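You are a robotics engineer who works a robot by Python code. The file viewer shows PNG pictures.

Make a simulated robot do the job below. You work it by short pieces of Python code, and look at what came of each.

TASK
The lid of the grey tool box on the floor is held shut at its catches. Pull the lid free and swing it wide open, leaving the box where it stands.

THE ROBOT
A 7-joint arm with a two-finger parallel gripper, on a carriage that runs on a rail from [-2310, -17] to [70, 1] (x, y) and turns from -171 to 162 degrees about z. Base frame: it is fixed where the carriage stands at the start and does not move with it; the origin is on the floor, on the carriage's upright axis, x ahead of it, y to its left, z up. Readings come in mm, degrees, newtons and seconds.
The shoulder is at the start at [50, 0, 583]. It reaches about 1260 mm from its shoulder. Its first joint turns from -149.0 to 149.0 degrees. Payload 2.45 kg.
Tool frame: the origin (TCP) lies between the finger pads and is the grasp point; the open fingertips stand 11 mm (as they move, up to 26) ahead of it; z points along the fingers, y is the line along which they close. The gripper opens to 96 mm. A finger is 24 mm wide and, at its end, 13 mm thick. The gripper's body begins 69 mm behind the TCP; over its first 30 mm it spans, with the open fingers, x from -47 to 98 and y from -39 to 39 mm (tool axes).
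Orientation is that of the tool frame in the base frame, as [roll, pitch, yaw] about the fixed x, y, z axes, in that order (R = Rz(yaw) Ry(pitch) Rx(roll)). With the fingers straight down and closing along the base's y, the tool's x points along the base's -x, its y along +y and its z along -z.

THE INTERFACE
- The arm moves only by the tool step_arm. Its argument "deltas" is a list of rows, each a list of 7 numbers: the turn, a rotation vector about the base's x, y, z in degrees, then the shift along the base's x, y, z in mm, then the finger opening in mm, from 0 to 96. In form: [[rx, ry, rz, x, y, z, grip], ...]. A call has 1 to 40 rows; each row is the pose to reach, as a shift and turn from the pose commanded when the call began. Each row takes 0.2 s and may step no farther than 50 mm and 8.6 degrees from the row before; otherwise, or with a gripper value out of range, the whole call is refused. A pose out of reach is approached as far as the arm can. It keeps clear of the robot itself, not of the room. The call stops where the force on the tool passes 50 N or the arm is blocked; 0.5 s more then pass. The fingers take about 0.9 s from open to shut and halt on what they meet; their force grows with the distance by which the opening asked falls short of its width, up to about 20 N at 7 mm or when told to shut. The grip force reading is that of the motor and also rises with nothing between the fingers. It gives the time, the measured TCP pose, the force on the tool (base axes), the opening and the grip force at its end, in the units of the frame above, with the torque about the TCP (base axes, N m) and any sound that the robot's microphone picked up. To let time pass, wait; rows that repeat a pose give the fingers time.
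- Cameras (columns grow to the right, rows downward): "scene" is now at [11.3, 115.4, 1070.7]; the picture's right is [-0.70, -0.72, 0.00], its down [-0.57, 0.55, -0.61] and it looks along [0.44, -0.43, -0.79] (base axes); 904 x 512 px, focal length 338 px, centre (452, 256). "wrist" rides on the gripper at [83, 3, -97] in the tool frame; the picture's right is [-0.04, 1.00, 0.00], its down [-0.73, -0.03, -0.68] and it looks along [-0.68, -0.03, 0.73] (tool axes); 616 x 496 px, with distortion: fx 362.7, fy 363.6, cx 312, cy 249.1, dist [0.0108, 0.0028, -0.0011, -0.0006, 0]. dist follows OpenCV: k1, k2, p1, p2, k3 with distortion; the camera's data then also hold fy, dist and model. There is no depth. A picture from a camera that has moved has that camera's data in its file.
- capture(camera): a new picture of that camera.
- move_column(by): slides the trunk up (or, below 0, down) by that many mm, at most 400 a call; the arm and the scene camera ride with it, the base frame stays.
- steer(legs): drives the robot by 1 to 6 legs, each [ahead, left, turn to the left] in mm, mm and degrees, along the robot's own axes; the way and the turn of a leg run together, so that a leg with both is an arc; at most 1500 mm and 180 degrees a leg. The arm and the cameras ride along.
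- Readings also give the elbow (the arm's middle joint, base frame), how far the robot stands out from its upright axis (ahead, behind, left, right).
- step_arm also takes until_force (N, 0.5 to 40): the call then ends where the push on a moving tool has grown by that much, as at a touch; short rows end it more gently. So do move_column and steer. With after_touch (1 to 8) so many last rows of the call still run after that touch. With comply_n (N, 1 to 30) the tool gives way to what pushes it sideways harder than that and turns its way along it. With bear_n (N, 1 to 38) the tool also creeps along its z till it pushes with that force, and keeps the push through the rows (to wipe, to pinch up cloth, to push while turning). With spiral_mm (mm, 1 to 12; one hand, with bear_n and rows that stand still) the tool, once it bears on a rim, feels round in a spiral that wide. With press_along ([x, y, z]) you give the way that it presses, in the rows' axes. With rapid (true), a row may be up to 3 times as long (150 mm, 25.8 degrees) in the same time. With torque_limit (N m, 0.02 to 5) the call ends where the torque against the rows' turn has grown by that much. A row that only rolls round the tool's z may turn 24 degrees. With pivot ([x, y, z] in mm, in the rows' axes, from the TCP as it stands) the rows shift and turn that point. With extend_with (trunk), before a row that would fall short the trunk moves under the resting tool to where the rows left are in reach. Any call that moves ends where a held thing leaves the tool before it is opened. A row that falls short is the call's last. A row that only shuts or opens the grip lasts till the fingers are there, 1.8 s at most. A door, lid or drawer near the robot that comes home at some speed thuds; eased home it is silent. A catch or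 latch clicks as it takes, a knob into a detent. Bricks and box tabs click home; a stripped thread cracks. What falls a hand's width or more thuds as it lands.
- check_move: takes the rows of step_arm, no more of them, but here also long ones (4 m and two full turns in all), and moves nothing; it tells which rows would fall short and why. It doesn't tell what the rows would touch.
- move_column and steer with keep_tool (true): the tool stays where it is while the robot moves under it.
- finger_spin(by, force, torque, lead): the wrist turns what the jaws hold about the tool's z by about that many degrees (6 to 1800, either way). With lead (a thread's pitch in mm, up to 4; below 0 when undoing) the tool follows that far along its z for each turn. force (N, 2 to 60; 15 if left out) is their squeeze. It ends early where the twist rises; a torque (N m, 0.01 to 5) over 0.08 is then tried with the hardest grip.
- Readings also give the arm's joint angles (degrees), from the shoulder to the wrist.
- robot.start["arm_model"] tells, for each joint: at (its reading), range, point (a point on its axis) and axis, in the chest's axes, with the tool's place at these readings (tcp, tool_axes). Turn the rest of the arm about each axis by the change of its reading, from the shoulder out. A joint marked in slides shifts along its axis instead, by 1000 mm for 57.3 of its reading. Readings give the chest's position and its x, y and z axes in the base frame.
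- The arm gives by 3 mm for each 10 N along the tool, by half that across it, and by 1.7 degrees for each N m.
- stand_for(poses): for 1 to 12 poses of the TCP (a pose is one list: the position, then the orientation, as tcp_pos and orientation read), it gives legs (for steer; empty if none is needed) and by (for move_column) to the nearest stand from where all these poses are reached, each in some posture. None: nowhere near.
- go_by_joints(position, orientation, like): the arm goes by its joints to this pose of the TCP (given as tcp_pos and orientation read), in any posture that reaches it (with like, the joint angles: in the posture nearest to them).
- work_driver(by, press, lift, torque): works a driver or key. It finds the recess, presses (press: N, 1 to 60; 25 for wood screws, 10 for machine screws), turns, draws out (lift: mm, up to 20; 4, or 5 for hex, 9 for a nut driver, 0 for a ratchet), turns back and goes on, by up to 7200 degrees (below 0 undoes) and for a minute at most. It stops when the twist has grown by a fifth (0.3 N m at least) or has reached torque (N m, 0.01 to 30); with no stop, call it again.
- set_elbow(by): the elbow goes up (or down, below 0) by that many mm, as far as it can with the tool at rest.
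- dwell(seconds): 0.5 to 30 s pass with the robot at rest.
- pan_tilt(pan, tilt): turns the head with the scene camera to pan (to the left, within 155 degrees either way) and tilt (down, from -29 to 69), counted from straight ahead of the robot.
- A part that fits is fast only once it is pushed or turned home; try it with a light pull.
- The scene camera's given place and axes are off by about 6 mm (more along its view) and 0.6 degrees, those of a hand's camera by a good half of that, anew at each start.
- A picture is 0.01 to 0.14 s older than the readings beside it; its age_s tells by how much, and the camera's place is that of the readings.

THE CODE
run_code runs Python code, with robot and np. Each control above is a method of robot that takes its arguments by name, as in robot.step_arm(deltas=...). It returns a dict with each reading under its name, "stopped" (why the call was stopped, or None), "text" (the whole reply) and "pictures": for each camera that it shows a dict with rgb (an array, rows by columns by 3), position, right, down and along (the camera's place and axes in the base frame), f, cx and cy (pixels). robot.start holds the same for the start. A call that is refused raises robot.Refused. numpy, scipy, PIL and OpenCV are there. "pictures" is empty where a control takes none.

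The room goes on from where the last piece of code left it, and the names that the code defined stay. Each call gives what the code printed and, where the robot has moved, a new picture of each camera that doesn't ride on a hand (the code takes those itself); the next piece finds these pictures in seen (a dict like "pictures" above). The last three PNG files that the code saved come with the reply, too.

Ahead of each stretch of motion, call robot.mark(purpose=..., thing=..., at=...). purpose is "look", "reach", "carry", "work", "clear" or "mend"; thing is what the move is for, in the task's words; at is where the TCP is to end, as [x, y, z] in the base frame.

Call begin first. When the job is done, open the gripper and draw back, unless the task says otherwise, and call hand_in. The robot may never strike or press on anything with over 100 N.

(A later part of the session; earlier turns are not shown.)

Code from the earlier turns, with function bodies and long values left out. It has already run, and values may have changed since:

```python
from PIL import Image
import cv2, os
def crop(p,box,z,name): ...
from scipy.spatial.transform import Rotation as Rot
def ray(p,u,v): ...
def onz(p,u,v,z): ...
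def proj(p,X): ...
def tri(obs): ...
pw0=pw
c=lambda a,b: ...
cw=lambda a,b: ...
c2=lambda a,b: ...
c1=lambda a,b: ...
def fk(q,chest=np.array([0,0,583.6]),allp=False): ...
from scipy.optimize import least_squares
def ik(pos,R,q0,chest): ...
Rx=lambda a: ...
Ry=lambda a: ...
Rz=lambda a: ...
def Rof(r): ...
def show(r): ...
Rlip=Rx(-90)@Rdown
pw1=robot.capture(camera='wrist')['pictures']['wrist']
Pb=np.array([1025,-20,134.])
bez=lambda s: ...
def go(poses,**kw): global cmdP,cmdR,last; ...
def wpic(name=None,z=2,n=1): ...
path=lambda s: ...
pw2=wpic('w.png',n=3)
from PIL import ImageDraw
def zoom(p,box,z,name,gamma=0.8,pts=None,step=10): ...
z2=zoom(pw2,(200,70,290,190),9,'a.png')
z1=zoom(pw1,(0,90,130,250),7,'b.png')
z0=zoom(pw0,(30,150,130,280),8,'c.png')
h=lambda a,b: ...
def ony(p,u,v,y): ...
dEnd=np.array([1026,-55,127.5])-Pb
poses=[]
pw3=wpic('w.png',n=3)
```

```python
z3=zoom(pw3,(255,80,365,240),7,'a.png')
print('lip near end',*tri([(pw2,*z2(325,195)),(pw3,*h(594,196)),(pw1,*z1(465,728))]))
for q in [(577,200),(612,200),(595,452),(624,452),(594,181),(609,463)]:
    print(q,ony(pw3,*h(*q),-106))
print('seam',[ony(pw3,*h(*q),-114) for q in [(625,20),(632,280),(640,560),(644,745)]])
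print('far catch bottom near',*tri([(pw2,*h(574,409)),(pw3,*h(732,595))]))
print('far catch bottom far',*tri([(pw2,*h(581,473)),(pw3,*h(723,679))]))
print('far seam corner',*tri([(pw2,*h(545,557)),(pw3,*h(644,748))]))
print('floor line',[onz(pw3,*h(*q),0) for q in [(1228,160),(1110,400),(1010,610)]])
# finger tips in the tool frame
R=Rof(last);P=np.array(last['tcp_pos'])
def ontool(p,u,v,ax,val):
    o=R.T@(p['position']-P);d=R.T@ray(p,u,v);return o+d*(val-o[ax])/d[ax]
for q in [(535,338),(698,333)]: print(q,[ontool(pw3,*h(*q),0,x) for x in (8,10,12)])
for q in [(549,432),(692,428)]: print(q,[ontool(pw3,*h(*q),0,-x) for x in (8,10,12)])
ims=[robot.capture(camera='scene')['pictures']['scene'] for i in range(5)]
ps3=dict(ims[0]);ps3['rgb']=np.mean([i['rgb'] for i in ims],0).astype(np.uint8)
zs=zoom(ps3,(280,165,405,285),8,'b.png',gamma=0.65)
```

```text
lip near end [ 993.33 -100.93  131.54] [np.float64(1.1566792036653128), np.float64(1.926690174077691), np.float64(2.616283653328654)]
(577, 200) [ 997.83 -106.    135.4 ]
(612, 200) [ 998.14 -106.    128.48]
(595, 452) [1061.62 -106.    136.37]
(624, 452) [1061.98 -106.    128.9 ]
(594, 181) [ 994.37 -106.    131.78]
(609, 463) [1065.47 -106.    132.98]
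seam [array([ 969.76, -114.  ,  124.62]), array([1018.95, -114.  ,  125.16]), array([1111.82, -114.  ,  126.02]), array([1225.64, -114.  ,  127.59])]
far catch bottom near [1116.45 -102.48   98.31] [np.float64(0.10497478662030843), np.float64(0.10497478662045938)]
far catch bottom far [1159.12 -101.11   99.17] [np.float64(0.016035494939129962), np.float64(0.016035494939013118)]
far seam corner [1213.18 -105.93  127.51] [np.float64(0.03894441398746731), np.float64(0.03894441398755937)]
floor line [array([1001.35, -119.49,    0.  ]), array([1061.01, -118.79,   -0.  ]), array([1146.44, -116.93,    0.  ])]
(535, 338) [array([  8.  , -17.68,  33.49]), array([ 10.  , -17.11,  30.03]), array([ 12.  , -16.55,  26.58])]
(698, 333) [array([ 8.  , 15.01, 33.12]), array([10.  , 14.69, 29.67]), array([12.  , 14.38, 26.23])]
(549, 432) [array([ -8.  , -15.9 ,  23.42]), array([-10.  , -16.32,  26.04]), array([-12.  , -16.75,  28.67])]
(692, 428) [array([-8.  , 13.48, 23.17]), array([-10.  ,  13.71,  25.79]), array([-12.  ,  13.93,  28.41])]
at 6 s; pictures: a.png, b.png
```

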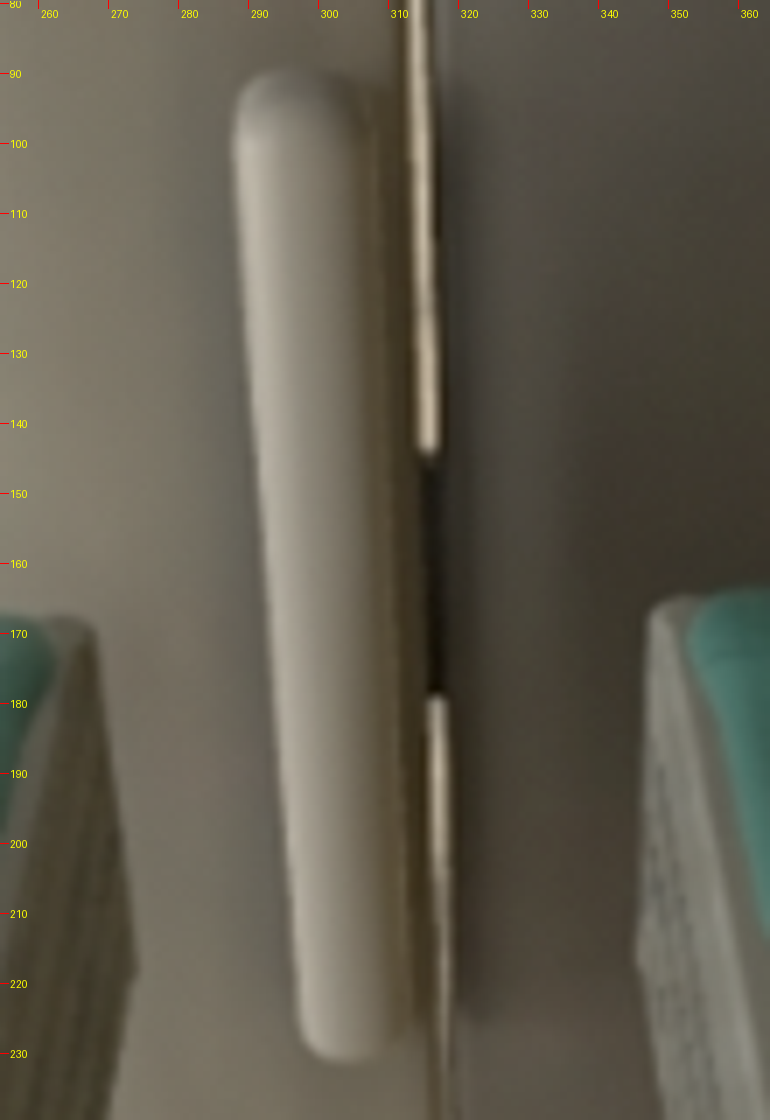

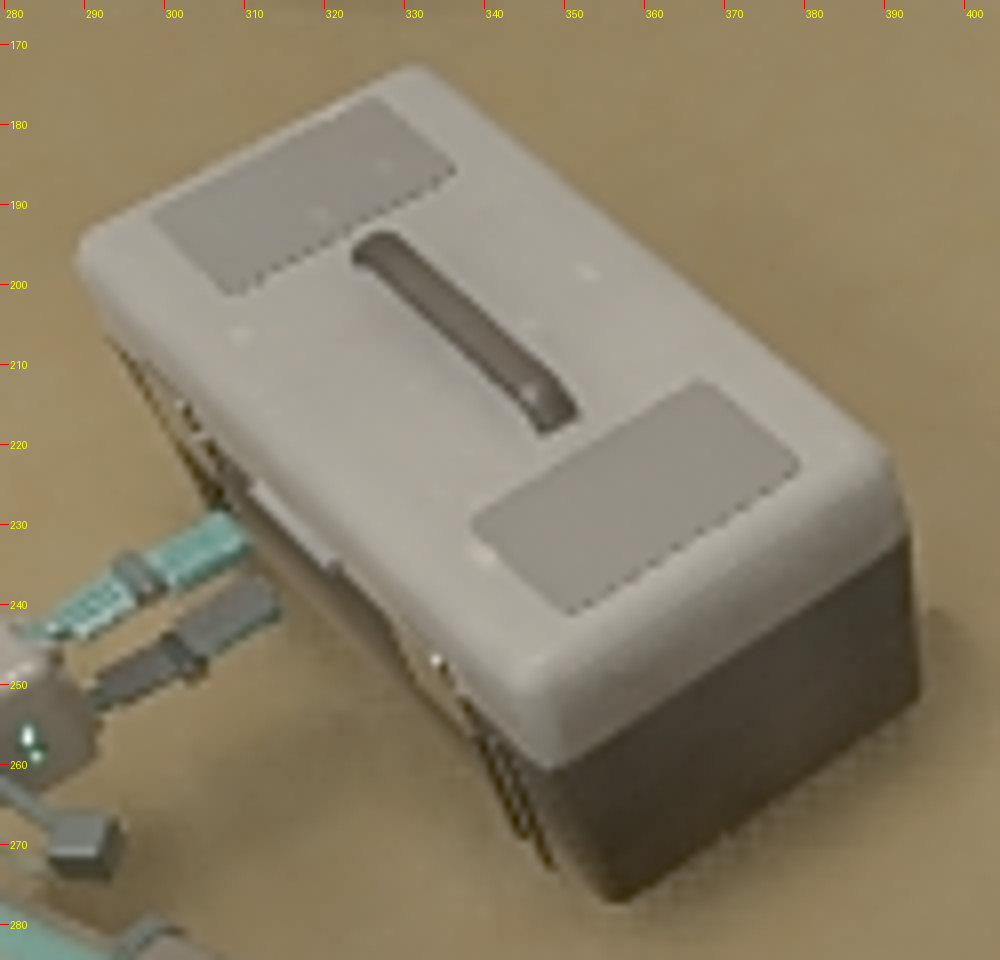

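```python
# box frame: origin at floor under the middle of the front face; x along, y outward
def pert(p,e):
    q=dict(p);A=np.stack([p['right'],p['down'],p['along']],1)
    q['position']=p['position']+A@e[:3];B=A@Rot.from_rotvec(e[3:],degrees=True).as_matrix()
    q['right'],q['down'],q['along']=B.T;return q
names='x0 y0 yaw hs ht D L cx1 cx2 cy ct cb lw ly lz px1 px2 pd'.split()
g0=dict(x0=1029,y0=-113,yaw=0.5,hs=125,ht=183,D=205,L=390,cx1=88,cx2=130,cy=6,ct=22,cb=27,lw=34,ly=10,lz=7,px1=103,px2=175,pd=62)
def model(g):
    return dict(
     nct_f=(-g['cx1']-1,g['cy']-1,g['hs']+g['ct']),nct_n=(-g['cx2']+1,g['cy']-1,g['hs']+g['ct']),
     ncb_f=(-g['cx1'],g['cy'],g['hs']-g['cb']),ncb_n=(-g['cx2'],g['cy'],g['hs']-g['cb']),
     fct_n=(g['cx1']+1,g['cy']-1,g['hs']+g['ct']),fct_f=(g['cx2']-1,g['cy']-1,g['hs']+g['ct']),
     fcb_n=(g['cx1'],g['cy'],g['hs']-g['cb']),fcb_f=(g['cx2'],g['cy'],g['hs']-g['cb']),
     lip_no=(-g['lw'],g['ly'],g['hs']+g['lz']),lip_fo=(g['lw'],g['ly'],g['hs']+g['lz']),
     lip_ni=(-g['lw'],0,g['hs']+g['lz']+3.5),lip_fi=(g['lw'],0,g['hs']+g['lz']+3.5),
     p1=(-g['px1'],-g['D']/2+g['pd'],g['ht']),p2=(-g['px2'],-g['D']/2+g['pd'],g['ht']),
     p3=(-g['px1'],-g['D']/2-g['pd'],g['ht']),p4=(-g['px2'],-g['D']/2-g['pd'],g['ht']),
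     p5=(g['px1'],-g['D']/2+g['pd'],g['ht']),p6=(g['px2'],-g['D']/2+g['pd'],g['ht']),
     p7=(g['px1'],-g['D']/2-g['pd'],g['ht']),p8=(g['px2'],-g['D']/2-g['pd'],g['ht']))
obs=[(pw0,'nct_f',z0(260,440)),(pw0,'nct_n',z0(152,264)),(pw0,'ncb_f',z0(397,308)),(pw0,'ncb_n',z0(283,100)),
(pw1,'nct_f',z1(260,523)),(pw1,'nct_n',z1(144,342)),(pw1,'ncb_f',z1(402,417)),(pw1,'ncb_n',z1(284,207)),
(pw2,'nct_f',h(397,10)),(pw2,'ncb_f',h(527,1)),(pw2,'fcb_n',h(574,409)),(pw2,'fcb_f',h(581,473)),
(pw3,'fcb_n',h(732,595)),(pw3,'fcb_f',h(723,679)),(pw3,'fct_n',h(572,606)),(pw3,'fct_f',h(580,678)),
(pw0,'lip_no',z0(456,624)),(pw1,'lip_no',z1(466,726)),(pw1,'lip_fo',z1(609,972)),(pw2,'lip_no',z2(335,195)),(pw3,'lip_no',z3(298,118)),(pw3,'lip_fo',z3(345,1060)),
(pw0,'lip_ni',z0(416,645)),(pw1,'lip_ni',z1(424,742)),(pw1,'lip_fi',z1(570,987)),(pw2,'lip_ni',z2(266,185)),
(pw0,'p1',cw(582,576)),(pw0,'p7',cw(585,209)),(pw0,'p8',cw(497,109)),
(ps3,'p1',zs(468,520)),(ps3,'p2',zs(570,618)),(ps3,'p3',zs(703,378)),(ps3,'p4',zs(804,467)),(ps3,'p5',zs(233,299)),(ps3,'p6',zs(150,215)),(ps3,'p7',zs(461,171)),(ps3,'p8',zs(376,95)),
(ps3,'lip_no',zs(327,570)),(ps3,'lip_fo',zs(249,490))]
seam=[(pw3,h(625,20)),(pw3,h(632,280)),(pw3,h(640,560)),(pw2,h(460,30)),(pw2,h(478,170)),(pw1,z1(100,130)),(pw1,z1(400,635)),(pw1,z1(660,1060))]
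P3=P.copy();R3=R.copy()
def res(x):
    g=dict(zip(names,x));ew=x[-12:-6];es=x[-6:];m=model(g);T=lambda v:np.array([g['x0'],g['y0'],0])+Rz(g['yaw'])@np.array(v)
    o=[]
    for p_,n,uv in obs: o+=list((proj(pert(p_,es if p_ is ps3 else ew),T(m[n]))[0]-uv)/(1.2 if 'lip' in n else 0.6))
    for p_,uv in seam:
        q=pert(p_,ew);d=ray(q,*uv);n=np.cross(d,Rz(g['yaw'])[:,0]);n/=np.linalg.norm(n);o.append(n@(T((0,0,g['hs']))-q['position'])/0.8)
    q=pert(pw3,ew)
    o.append((q['position'][2]-g['hs'])/1.0)
    mid=np.mean([h(535,338),h(698,333),h(549,432),h(692,428)],0)
    pr=proj(q,[P3+R3@np.array([a,b,25]) for a in(-11,11) for b in(-15,15)]).mean(0)
    o+=list((pr-mid)/[1,2.5])
    o+=list(ew/[2,2,2.5,.25,.25,.25])+list(es/[4,4,6,.4,.4,.4])+[(g['L']-390)/10]
    return np.array(o)
sol=least_squares(res,np.r_[[g0[n] for n in names],np.zeros(12)],loss='soft_l1')
sd=np.sqrt(np.diag(np.linalg.inv(sol.jac.T@sol.jac)))
for n,v,s_ in zip(names,sol.x,sd): print(n,round(v,1),'+-',round(s_,1))
print(sol.x[-12:],np.std(sol.fun));G=dict(zip(names,sol.x));EW=sol.x[-12:-6];ES=sol.x[-6:]
print('rear seam corner',onz(pert(ps3,ES),*zs(910,530),G['hs']))
```

```text
x0 1029.4 +- 1.5
y0 -106.9 +- 1.6
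yaw 0.6 +- 0.3
hs 123.9 +- 0.6
ht 182.9 +- 1.3
D 211.7 +- 3.1
L 390.0 +- 10.0
cx1 89.6 +- 0.6
cx2 132.5 +- 1.1
cy 3.9 +- 0.9
ct 22.0 +- 0.5
cb 27.5 +- 0.5
lw 33.4 +- 0.5
ly 6.1 +- 1.2
lz 7.0 +- 0.5
px1 100.5 +- 0.8
px2 177.1 +- 1.5
pd 62.7 +- 0.8
[ 0.76  1.57 -0.68  0.08  0.26 -0.41 -0.01  0.32  0.51 -0.21  0.01 -0.21] 1.087276408947003
rear seam corner [ 838.17 -314.25  123.89]
at 6 s; pictures: none, as the robot has not moved
```

```python
Rg=Rz(0.7)@Rlip
robot.mark(purpose='reach',thing='lid of the grey tool box (front lip)',at=[1028,-83,131])
poses=[((1027.3,-64,129.6),Rg,24),((1028,-72,131),Rg,20),((1028,-76,131),Rg,20)]+[((1028,y,131),Rg,20) for y in np.arange(-77,-89.1,-0.7)]
r=go(poses,until_force=3)
pw4=wpic('w.png',n=3)
```

```text
{'stopped': "stopped in row 16: the force on the tool changed by as much as was asked; the commanded pose now lies on the row's line, as far along as the tool got", 'time_s': 10.2, 'tcp_pos': [1028.6, -82.7, 129.3], 'orientation': [-90.4, 0.2, -179.7], 'contact_force': [-0.1, 1.5, -0.5], 'ft_torque': [-0.01, 0.01, -0.01], 'grip_width': 20.4, 'finger_force': 0.1, 'joint angles': [-8.3, 63.8, 16.9, 15.4, -86.2, -96.9, 26.6]}
  >> stopped in row 16: the force on the tool changed by as much as was asked; the commanded pose now lies on the row's line, as far along as the tool got
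at 10 s; pictures: scene, w.png
```

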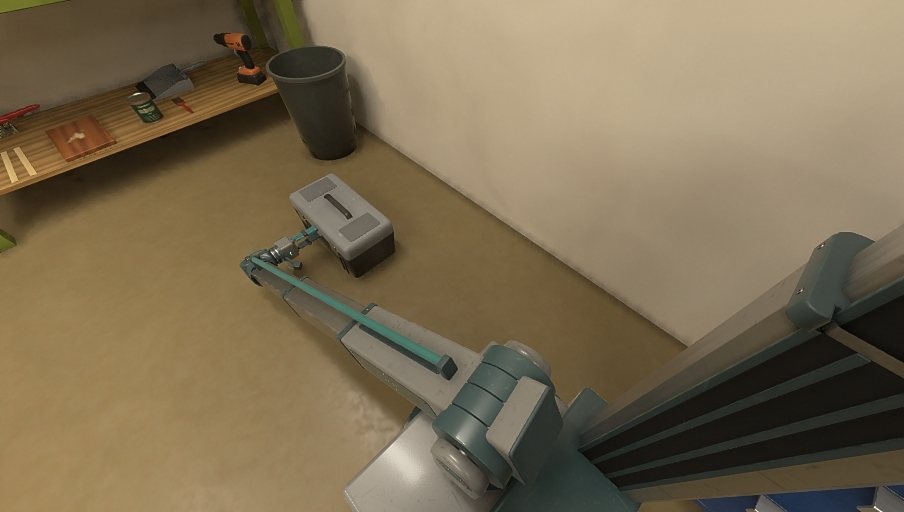

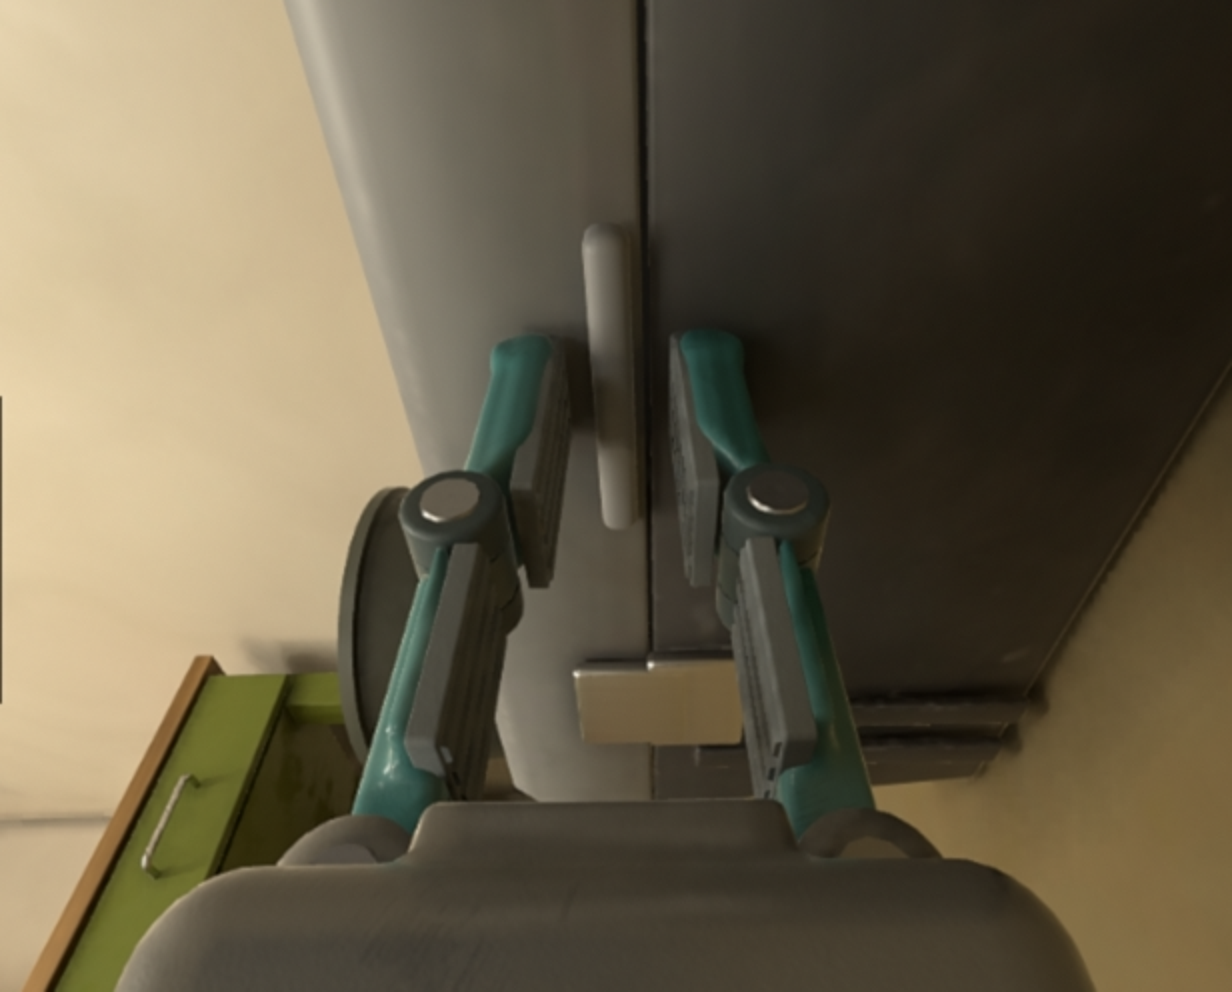

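```python
cmdP=np.array([1028,-82.7,131.]);cmdR=Rg
r=go([(cmdP+[0,0.2,0.3],Rg,0)]*3)
pw5=wpic('w.png',n=3)
print(r['text'])
```

```text
{'stopped': None, 'time_s': 11.3, 'tcp_pos': [1027.9, -81.5, 130.5], 'orientation': [-90.3, 0.1, -179.5], 'contact_force': [1.9, 0.7, 1.4], 'ft_torque': [-0.03, -0.01, 0.01], 'grip_width': 8.2, 'finger_force': 20.0, 'joint angles': [-8.3, 63.9, 16.9, 15.4, -86.3, -96.9, 26.5]}
  >> mean force: [2.84, 1.26, 0.98]
time_s: 11.3
tcp_pos: [1027.9, -81.5, 130.5]
orientation: [-90.3, 0.1, -179.5]
contact_force: [1.9, 0.7, 1.4]
mean force: [2.84, 1.26, 0.98]
ft_torque: [-0.03, -0.01, 0.01]
grip_width: 8.2
finger_force: 20.0
joint angles: [-8.3, 63.9, 16.9, 15.4, -86.3, -96.9, 26.5]
elbow: [938.4, 123.2, 175.0]
joints allow a turn about the tool's z of: [140.0, -190.0]
trunk travel left (down, up): [-88.0, 622.0]
robot x, y, heading: [64.3, 2.3, 0.1]
stands out: [1010.0, 2588.0, 278.0, 218.0]
chest position: [68.3, 0.6, 583.2]
chest axes: [[1.0, 0.0, 0.0001], [0.0, 1.0, 0.0], [-0.0001, 0.0, 1.0]]
head pan, tilt: [-44.2, 52.3]
at 11 s; pictures: scene, w.png
```

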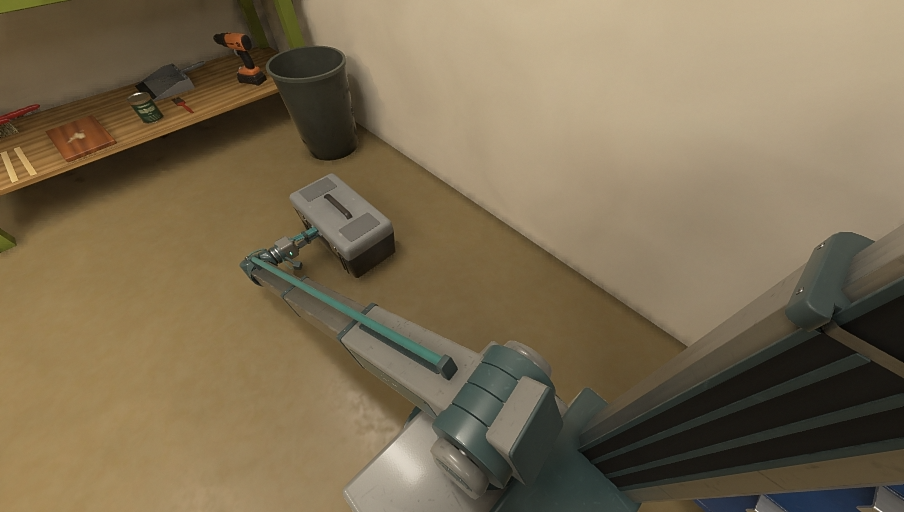

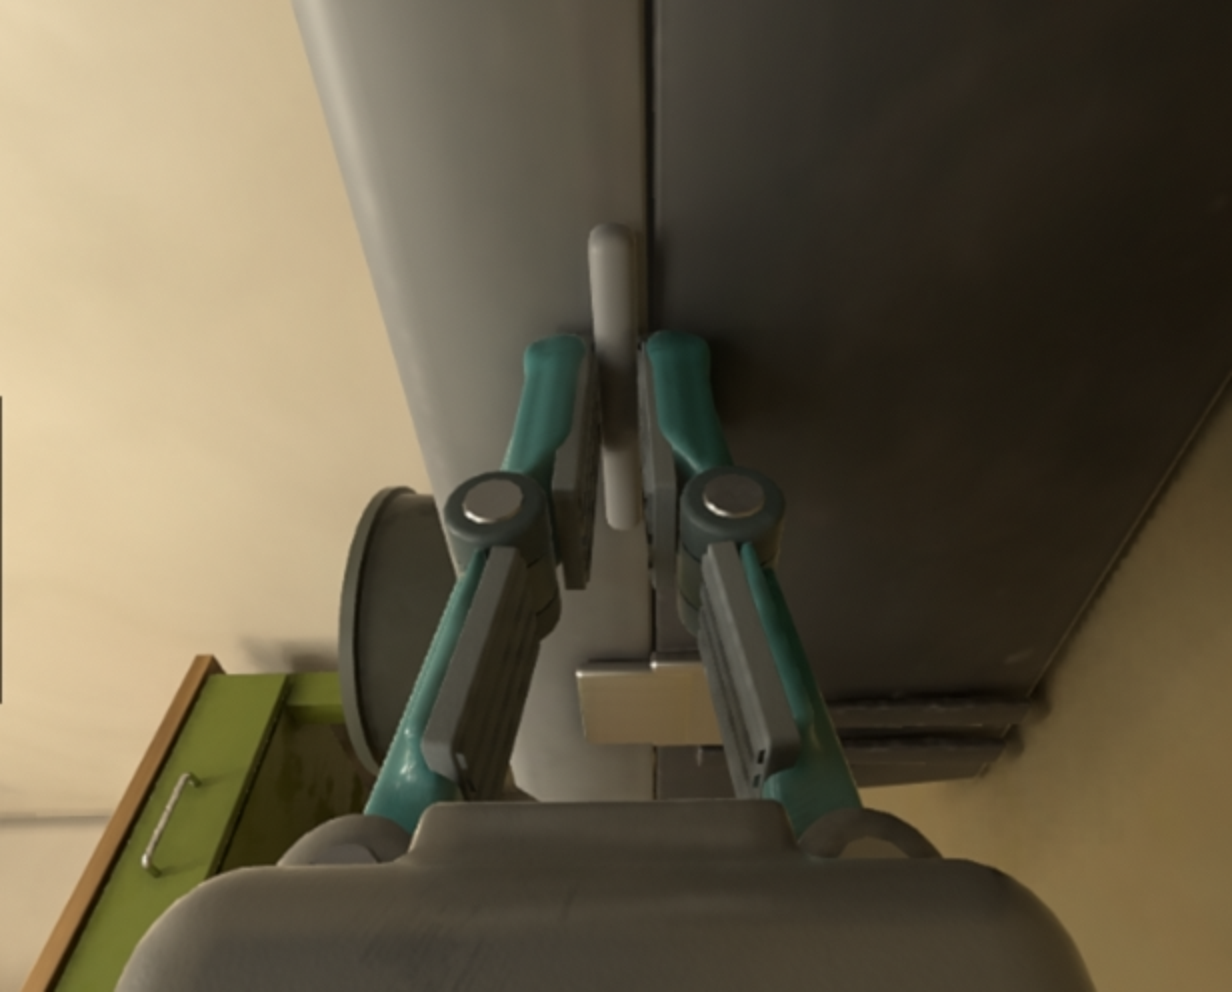

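```python
Pg=cmdP.copy();ax=Rz(0.6)[:,0];H=np.array([1030,-319.5,124.])
Rax=lambda a:Rot.from_rotvec(ax*a,degrees=True).as_matrix()
arc=lambda a,g=0:(H+Rax(a)@(Pg-H),Rax(a)@Rg,g)
robot.mark(purpose='work',thing='lid of the grey tool box: pull it free of its catches',at=[float(v) for v in arc(7)[0]])
r=go([arc(a) for a in (0.4,0.9,1.5,2.2,3,4,5,6,7)],until_force=30)
pw6=wpic('w.png')
```

```text
{'stopped': None, 'time_s': 13.7, 'tcp_pos': [1029.0, -85.9, 159.7], 'orientation': [-97.5, 0.0, -179.5], 'contact_force': [1.0, 2.9, -2.0], 'ft_torque': [0.09, -0.02, 0.03], 'grip_width': 8.2, 'finger_force': 20.3, 'joint angles': [-8.0, 66.7, 16.2, 14.7, -80.2, -93.9, 24.2]}
at 14 s; pictures: scene, w.png
```

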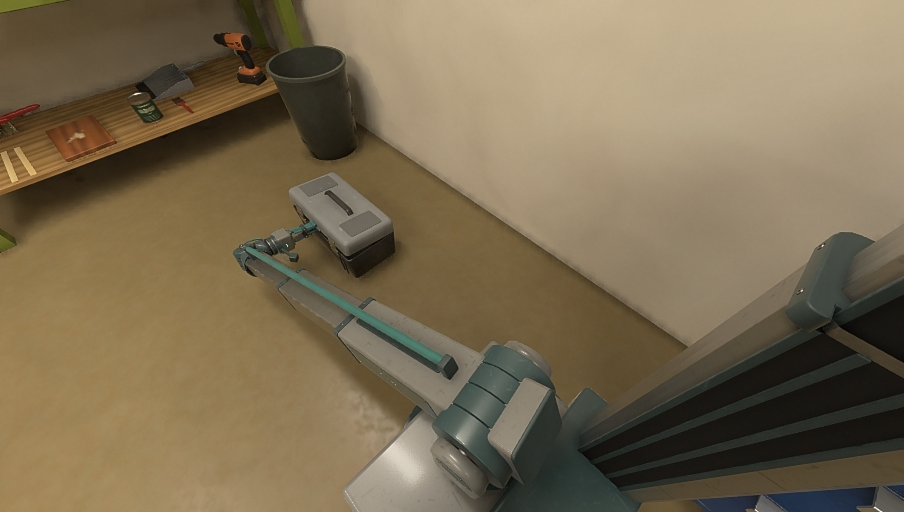

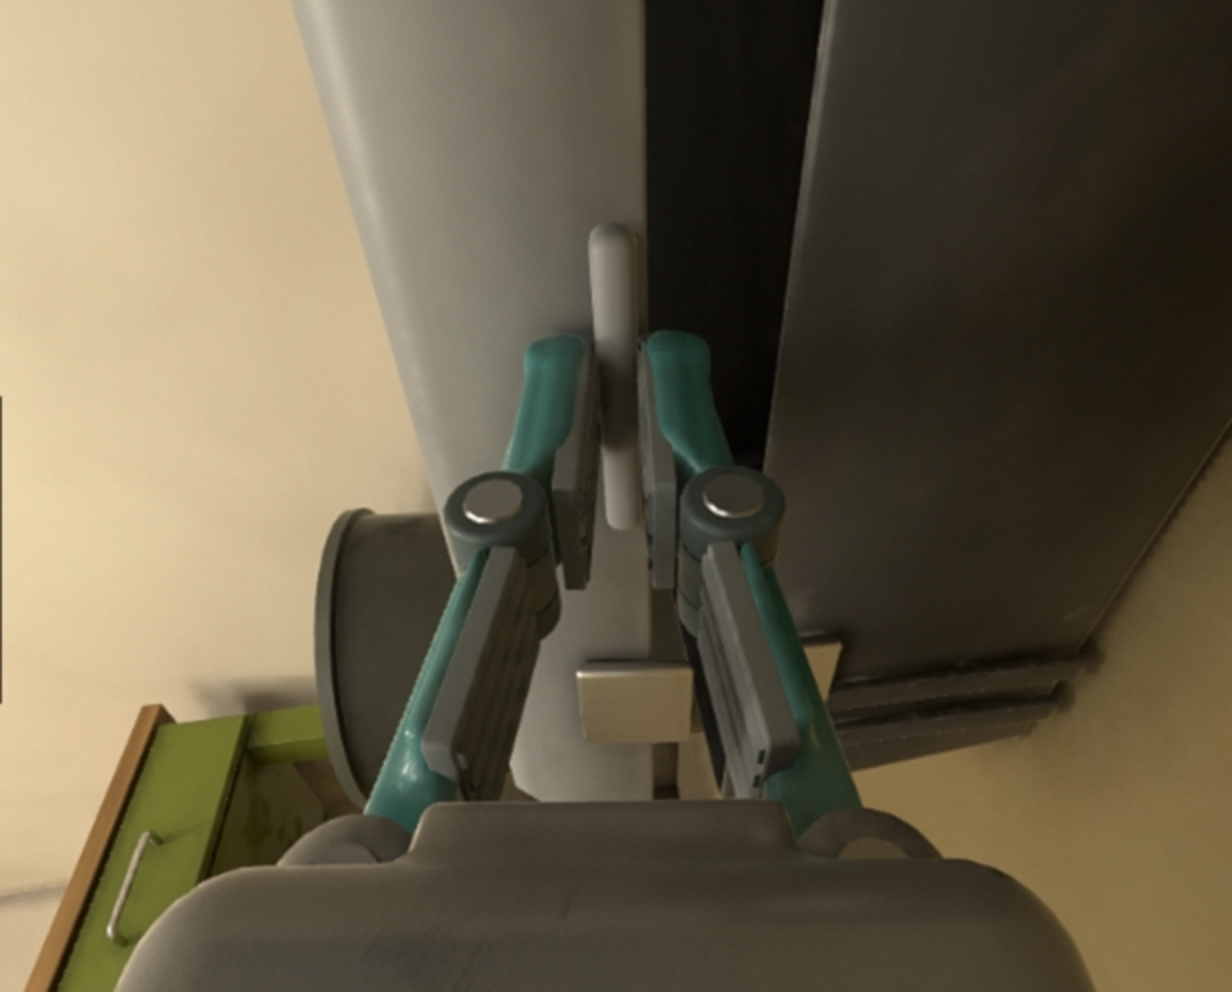

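```python
robot.mark(purpose='work',thing='lid of the grey tool box: swing it wide open',at=[float(v) for v in arc(105)[0]])
r=go([arc(a) for a in (9,12,16,20,24,28,32,36,39,40)])
print('tool force',Rof(r).T@np.array(r['contact_force']),'pos err',Rof(r).T@(np.array(r['tcp_pos'])-cmdP))
pw7=wpic('w.png')
def lipshift(p):
    a=cv2.cvtColor(pw6['rgb'],cv2.COLOR_RGB2GRAY)[102:135,285:320];b=cv2.cvtColor(p['rgb'],cv2.COLOR_RGB2GRAY)[82:155,275:330]
    m=cv2.matchTemplate(b,a,cv2.TM_CCOEFF_NORMED);_,v,_,l=cv2.minMaxLoc(m);return l[0]-10,l[1]-20,v
print(lipshift(pw7))
```

```text
{'stopped': None, 'time_s': 16.2, 'tcp_pos': [1027.8, -143.0, 282.0], 'orientation': [-130.0, 0.1, -179.3], 'contact_force': [1.1, 2.8, 0.4], 'ft_torque': [0.13, 0.07, -0.08], 'grip_width': 8.2, 'finger_force': 19.5, 'joint angles': [-1.4, 79.9, 14.0, 12.6, -50.3, -84.1, 8.4]}
tool force [-1.13  1.49 -2.39] pos err [ 0.83 -0.27  0.23]
(1, 3, 0.925209105014801)
at 16 s; pictures: scene, w.png
```

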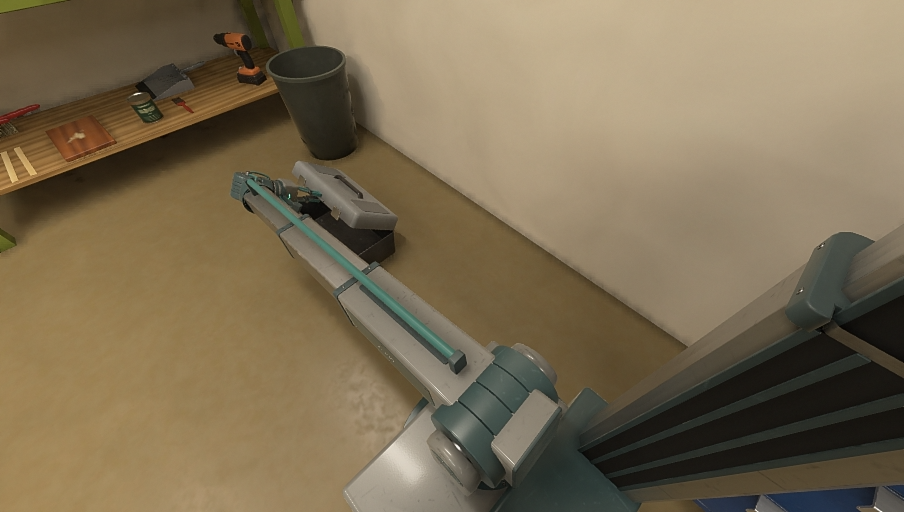

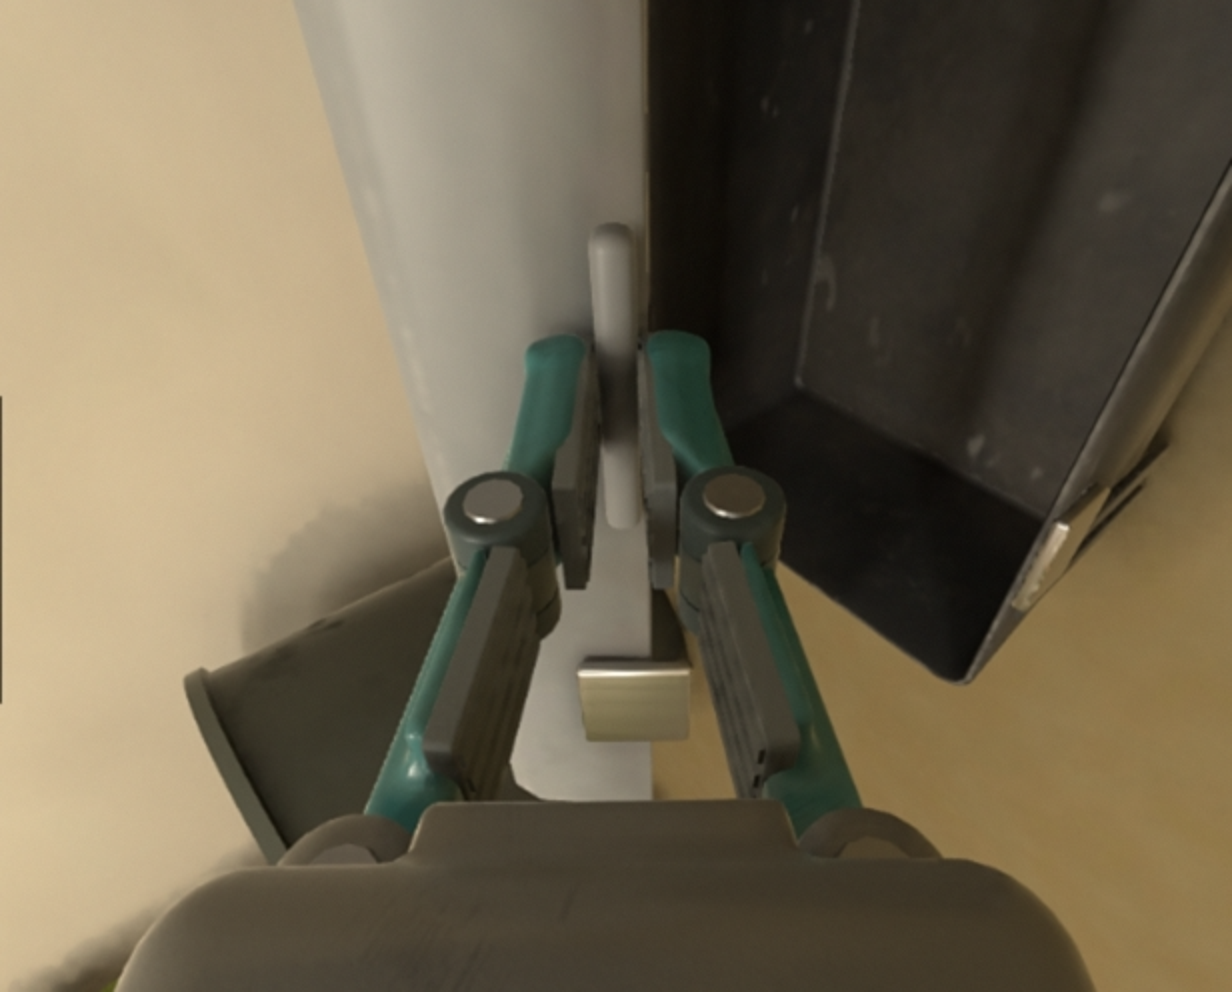

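```python
r=go([arc(a) for a in (42,46,51,56,61,66,71,76,80,83,85)])
print('tool force',Rof(r).T@np.array(r['contact_force']),'pos err',Rof(r).T@(np.array(r['tcp_pos'])-cmdP))
pw8=wpic('w.png')
def spic(n=4):
    ims=[robot.capture(camera='scene')['pictures']['scene'] for i in range(n)]
    p=dict(ims[0]);p['rgb']=np.mean([i['rgb'] for i in ims],0).astype(np.uint8);return p
ps8=spic();zoom(ps8,(280,145,425,285),7,'b.png',gamma=0.65)
rows=[[*Rot.from_matrix(R_@cmdR.T).as_rotvec(degrees=True),*(P_-cmdP),g] for P_,R_,g in [arc(a) for a in range(88,126,3)]]
print(robot.check_move(deltas=rows)['text'])
```

```text
{'stopped': None, 'time_s': 18.8, 'tcp_pos': [1029.7, -307.3, 359.4], 'orientation': [-175.2, 0.1, -179.5], 'contact_force': [-0.2, -0.2, -1.0], 'ft_torque': [0.03, -0.03, -0.05], 'grip_width': 8.2, 'finger_force': 19.7, 'joint angles': [17.6, 89.6, 14.9, 13.6, -4.6, -88.0, -18.0]}
tool force [ 0.2  -0.11  1.01] pos err [ 0.65 -1.07  1.44]
would fall short: row 11, 12, 13 (row 11: joint 3, 4 at its end (1 is at the shoulder); short by 13.0 mm and 3.0 degrees; no clear posture reaches the last pose from here; with extend_with the robot looks for a place from which the rows are in reach)
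at 19 s; pictures: scene, w.png, b.png
```

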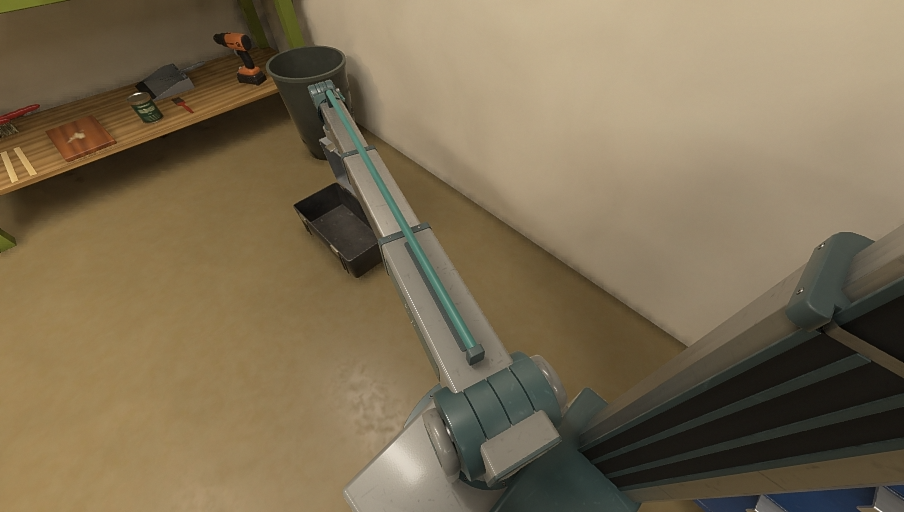

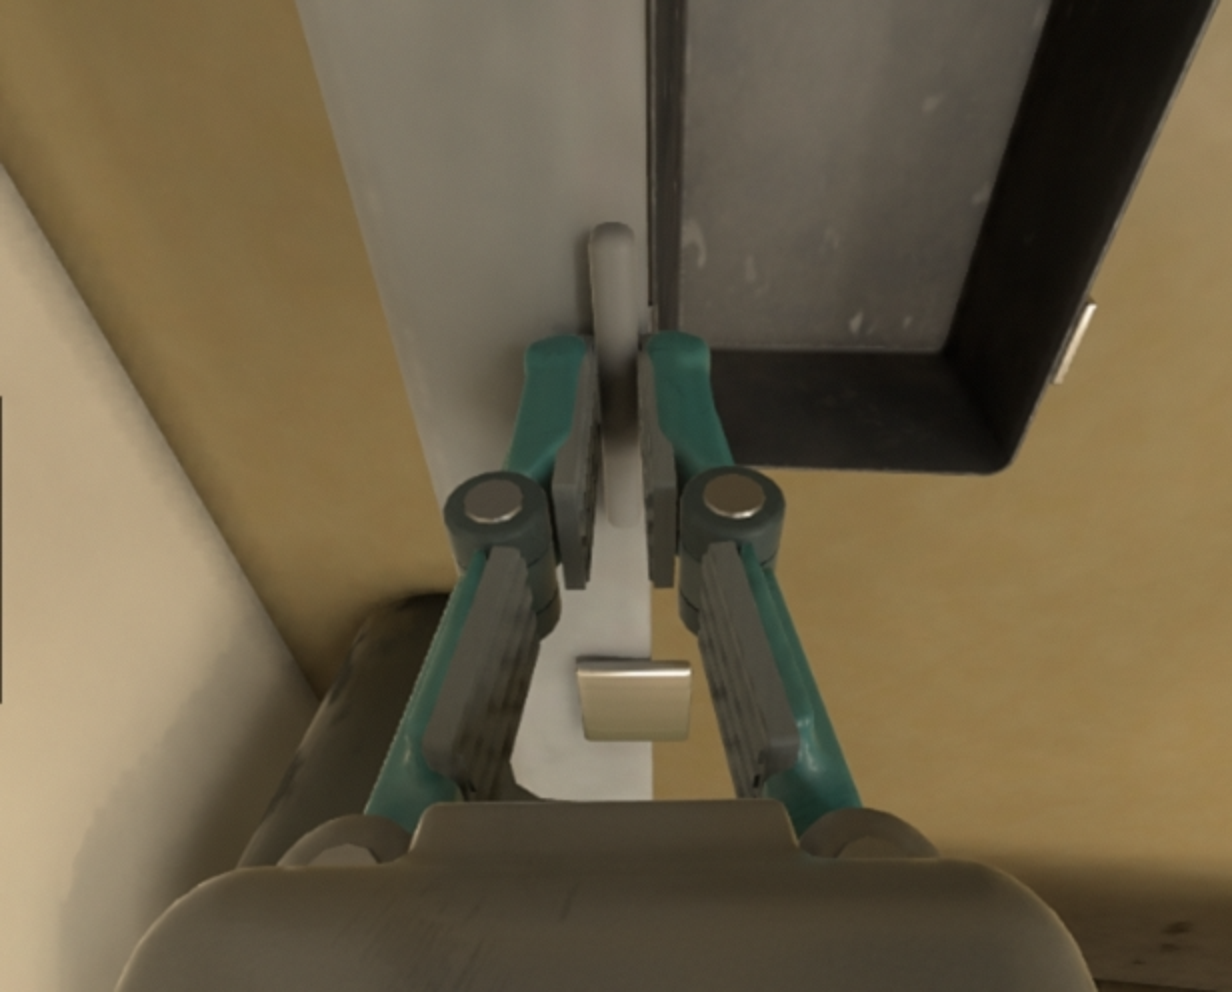

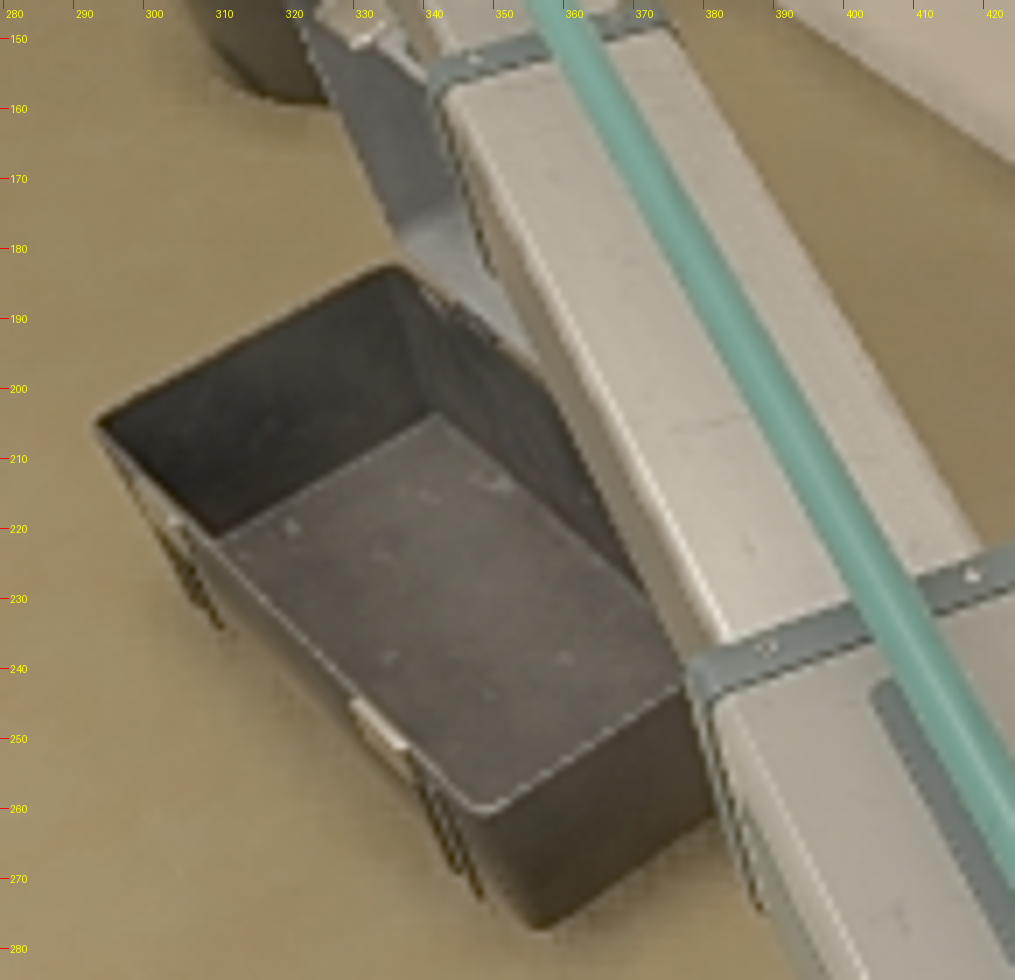

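```python
def ang(r):
    v=np.array(r['tcp_pos'])-H;v0=Pg-H
    return np.degrees(np.arctan2(v[2],v[1])-np.arctan2(v0[2],v0[1]))
r=go([arc(a) for a in list(np.arange(86,98,1.1))+list(np.arange(98,107.1,0.6))],until_force=2)
print('angle',ang(r),'tool force',Rof(r).T@np.array(r['contact_force']))
pw9=wpic()
T=lambda v:np.array([G['x0'],G['y0'],0])+Rz(G['yaw'])@np.array(v)
ref=[T((G['cx1'],3,G['hs'])),T((G['cx2'],3,G['hs'])),T((195,-20,G['hs'])),T((195,-100,G['hs'])),T((30,0,G['hs']))]
zoom(pert(pw8,EW),(250,0,616,300),3,'a.png',pts=ref,step=50)
zoom(pert(pw9,EW),(250,0,616,300),3,'b.png',pts=ref,step=50)
```

```text
{'stopped': "stopped in row 5: the force on the tool changed by as much as was asked; the commanded pose now lies on the row's line, as far along as the tool got", 'time_s': 20.4, 'tcp_pos': [1030.5, -321.1, 360.3], 'orientation': [-178.7, 0.1, -179.7], 'contact_force': [-1.4, -1.8, -0.7], 'ft_torque': [-0.09, 0.02, -0.01], 'grip_width': 8.2, 'finger_force': 20.0, 'joint angles': [19.1, 89.6, 15.2, 13.8, -1.2, -89.1, -19.6]}
  >> stopped in row 5: the force on the tool changed by as much as was asked; the commanded pose now lies on the row's line, as far along as the tool got
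angle 88.62369796211894 tool force [ 1.41 -1.78  0.74]
at 20 s; pictures: scene, a.png, b.png
```

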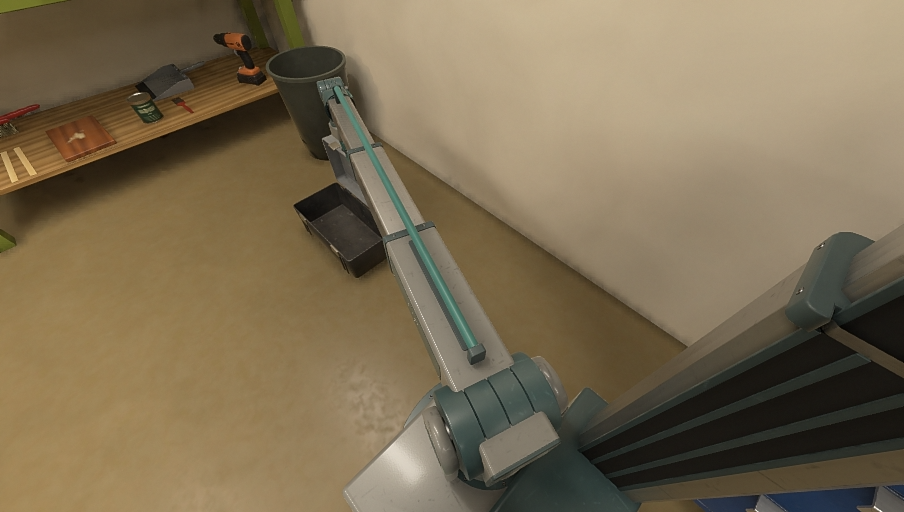

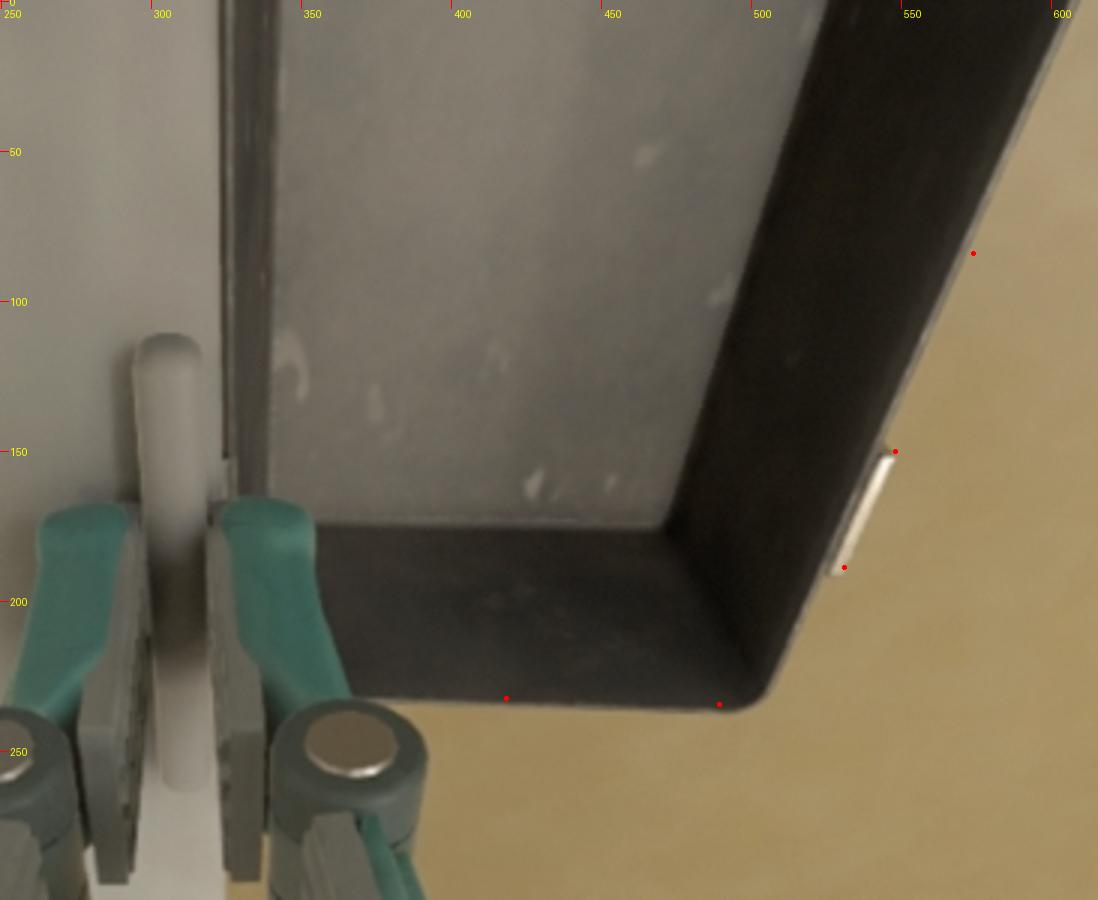

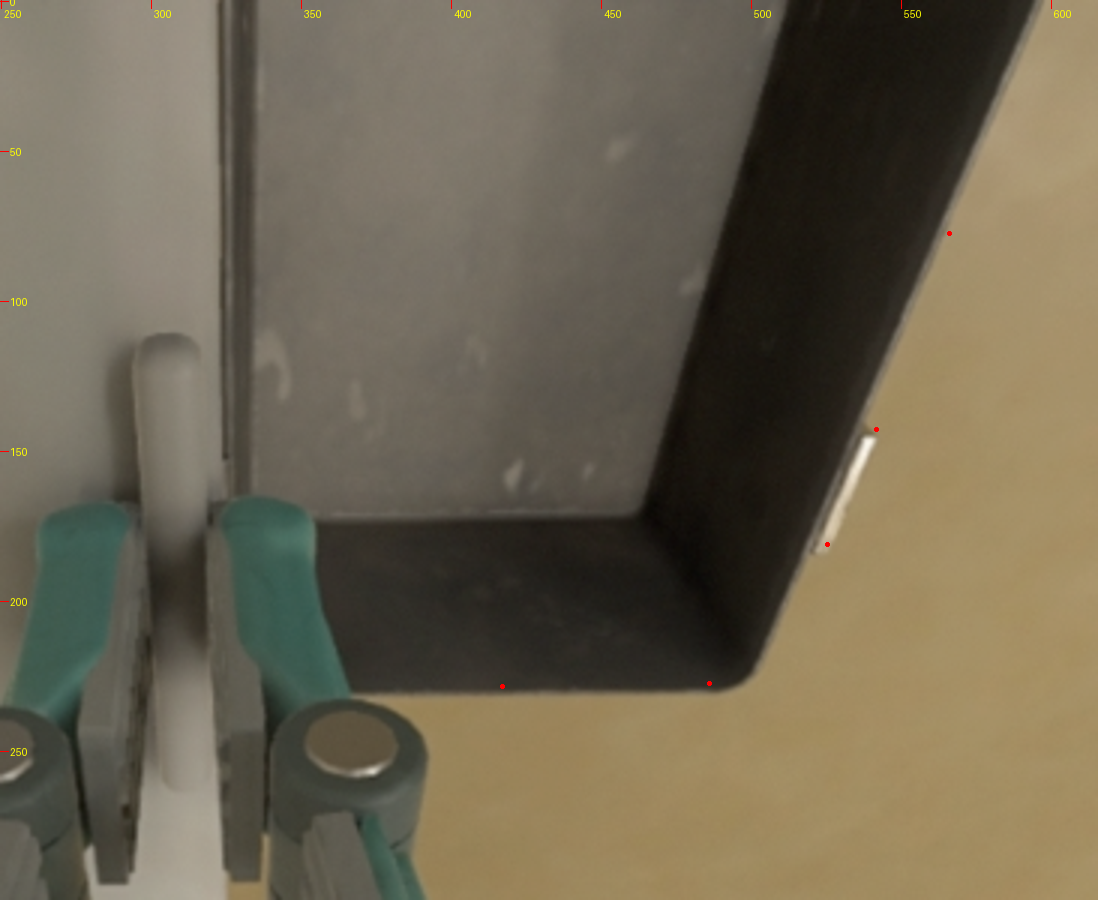

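```python
cmdP,cmdR,_=arc(88.6)
r=go([arc(a) for a in list(np.arange(89.4,103.1,0.8))],until_force=3.5)
print('angle',ang(r),'tool force',Rof(r).T@np.array(r['contact_force']),'radius',np.linalg.norm((np.array(r['tcp_pos'])-H)[1:]))
pw10=wpic()
zoom(pert(pw10,EW),(250,0,616,300),3,'b.png',pts=ref,step=50)
```

```text
{'stopped': None, 'time_s': 24.6, 'tcp_pos': [1030.9, -379.4, 351.8], 'orientation': [166.3, -0.1, -179.6], 'contact_force': [1.0, -1.0, 0.2], 'ft_torque': [0.06, -0.08, 0.0], 'grip_width': 8.2, 'finger_force': 19.8, 'joint angles': [25.3, 88.9, 16.5, 15.1, 12.4, -94.8, -25.3]}
angle 102.96817098103811 tool force [-0.99 -0.93 -0.43] radius 235.54373266975287
at 25 s; pictures: scene, b.png
```

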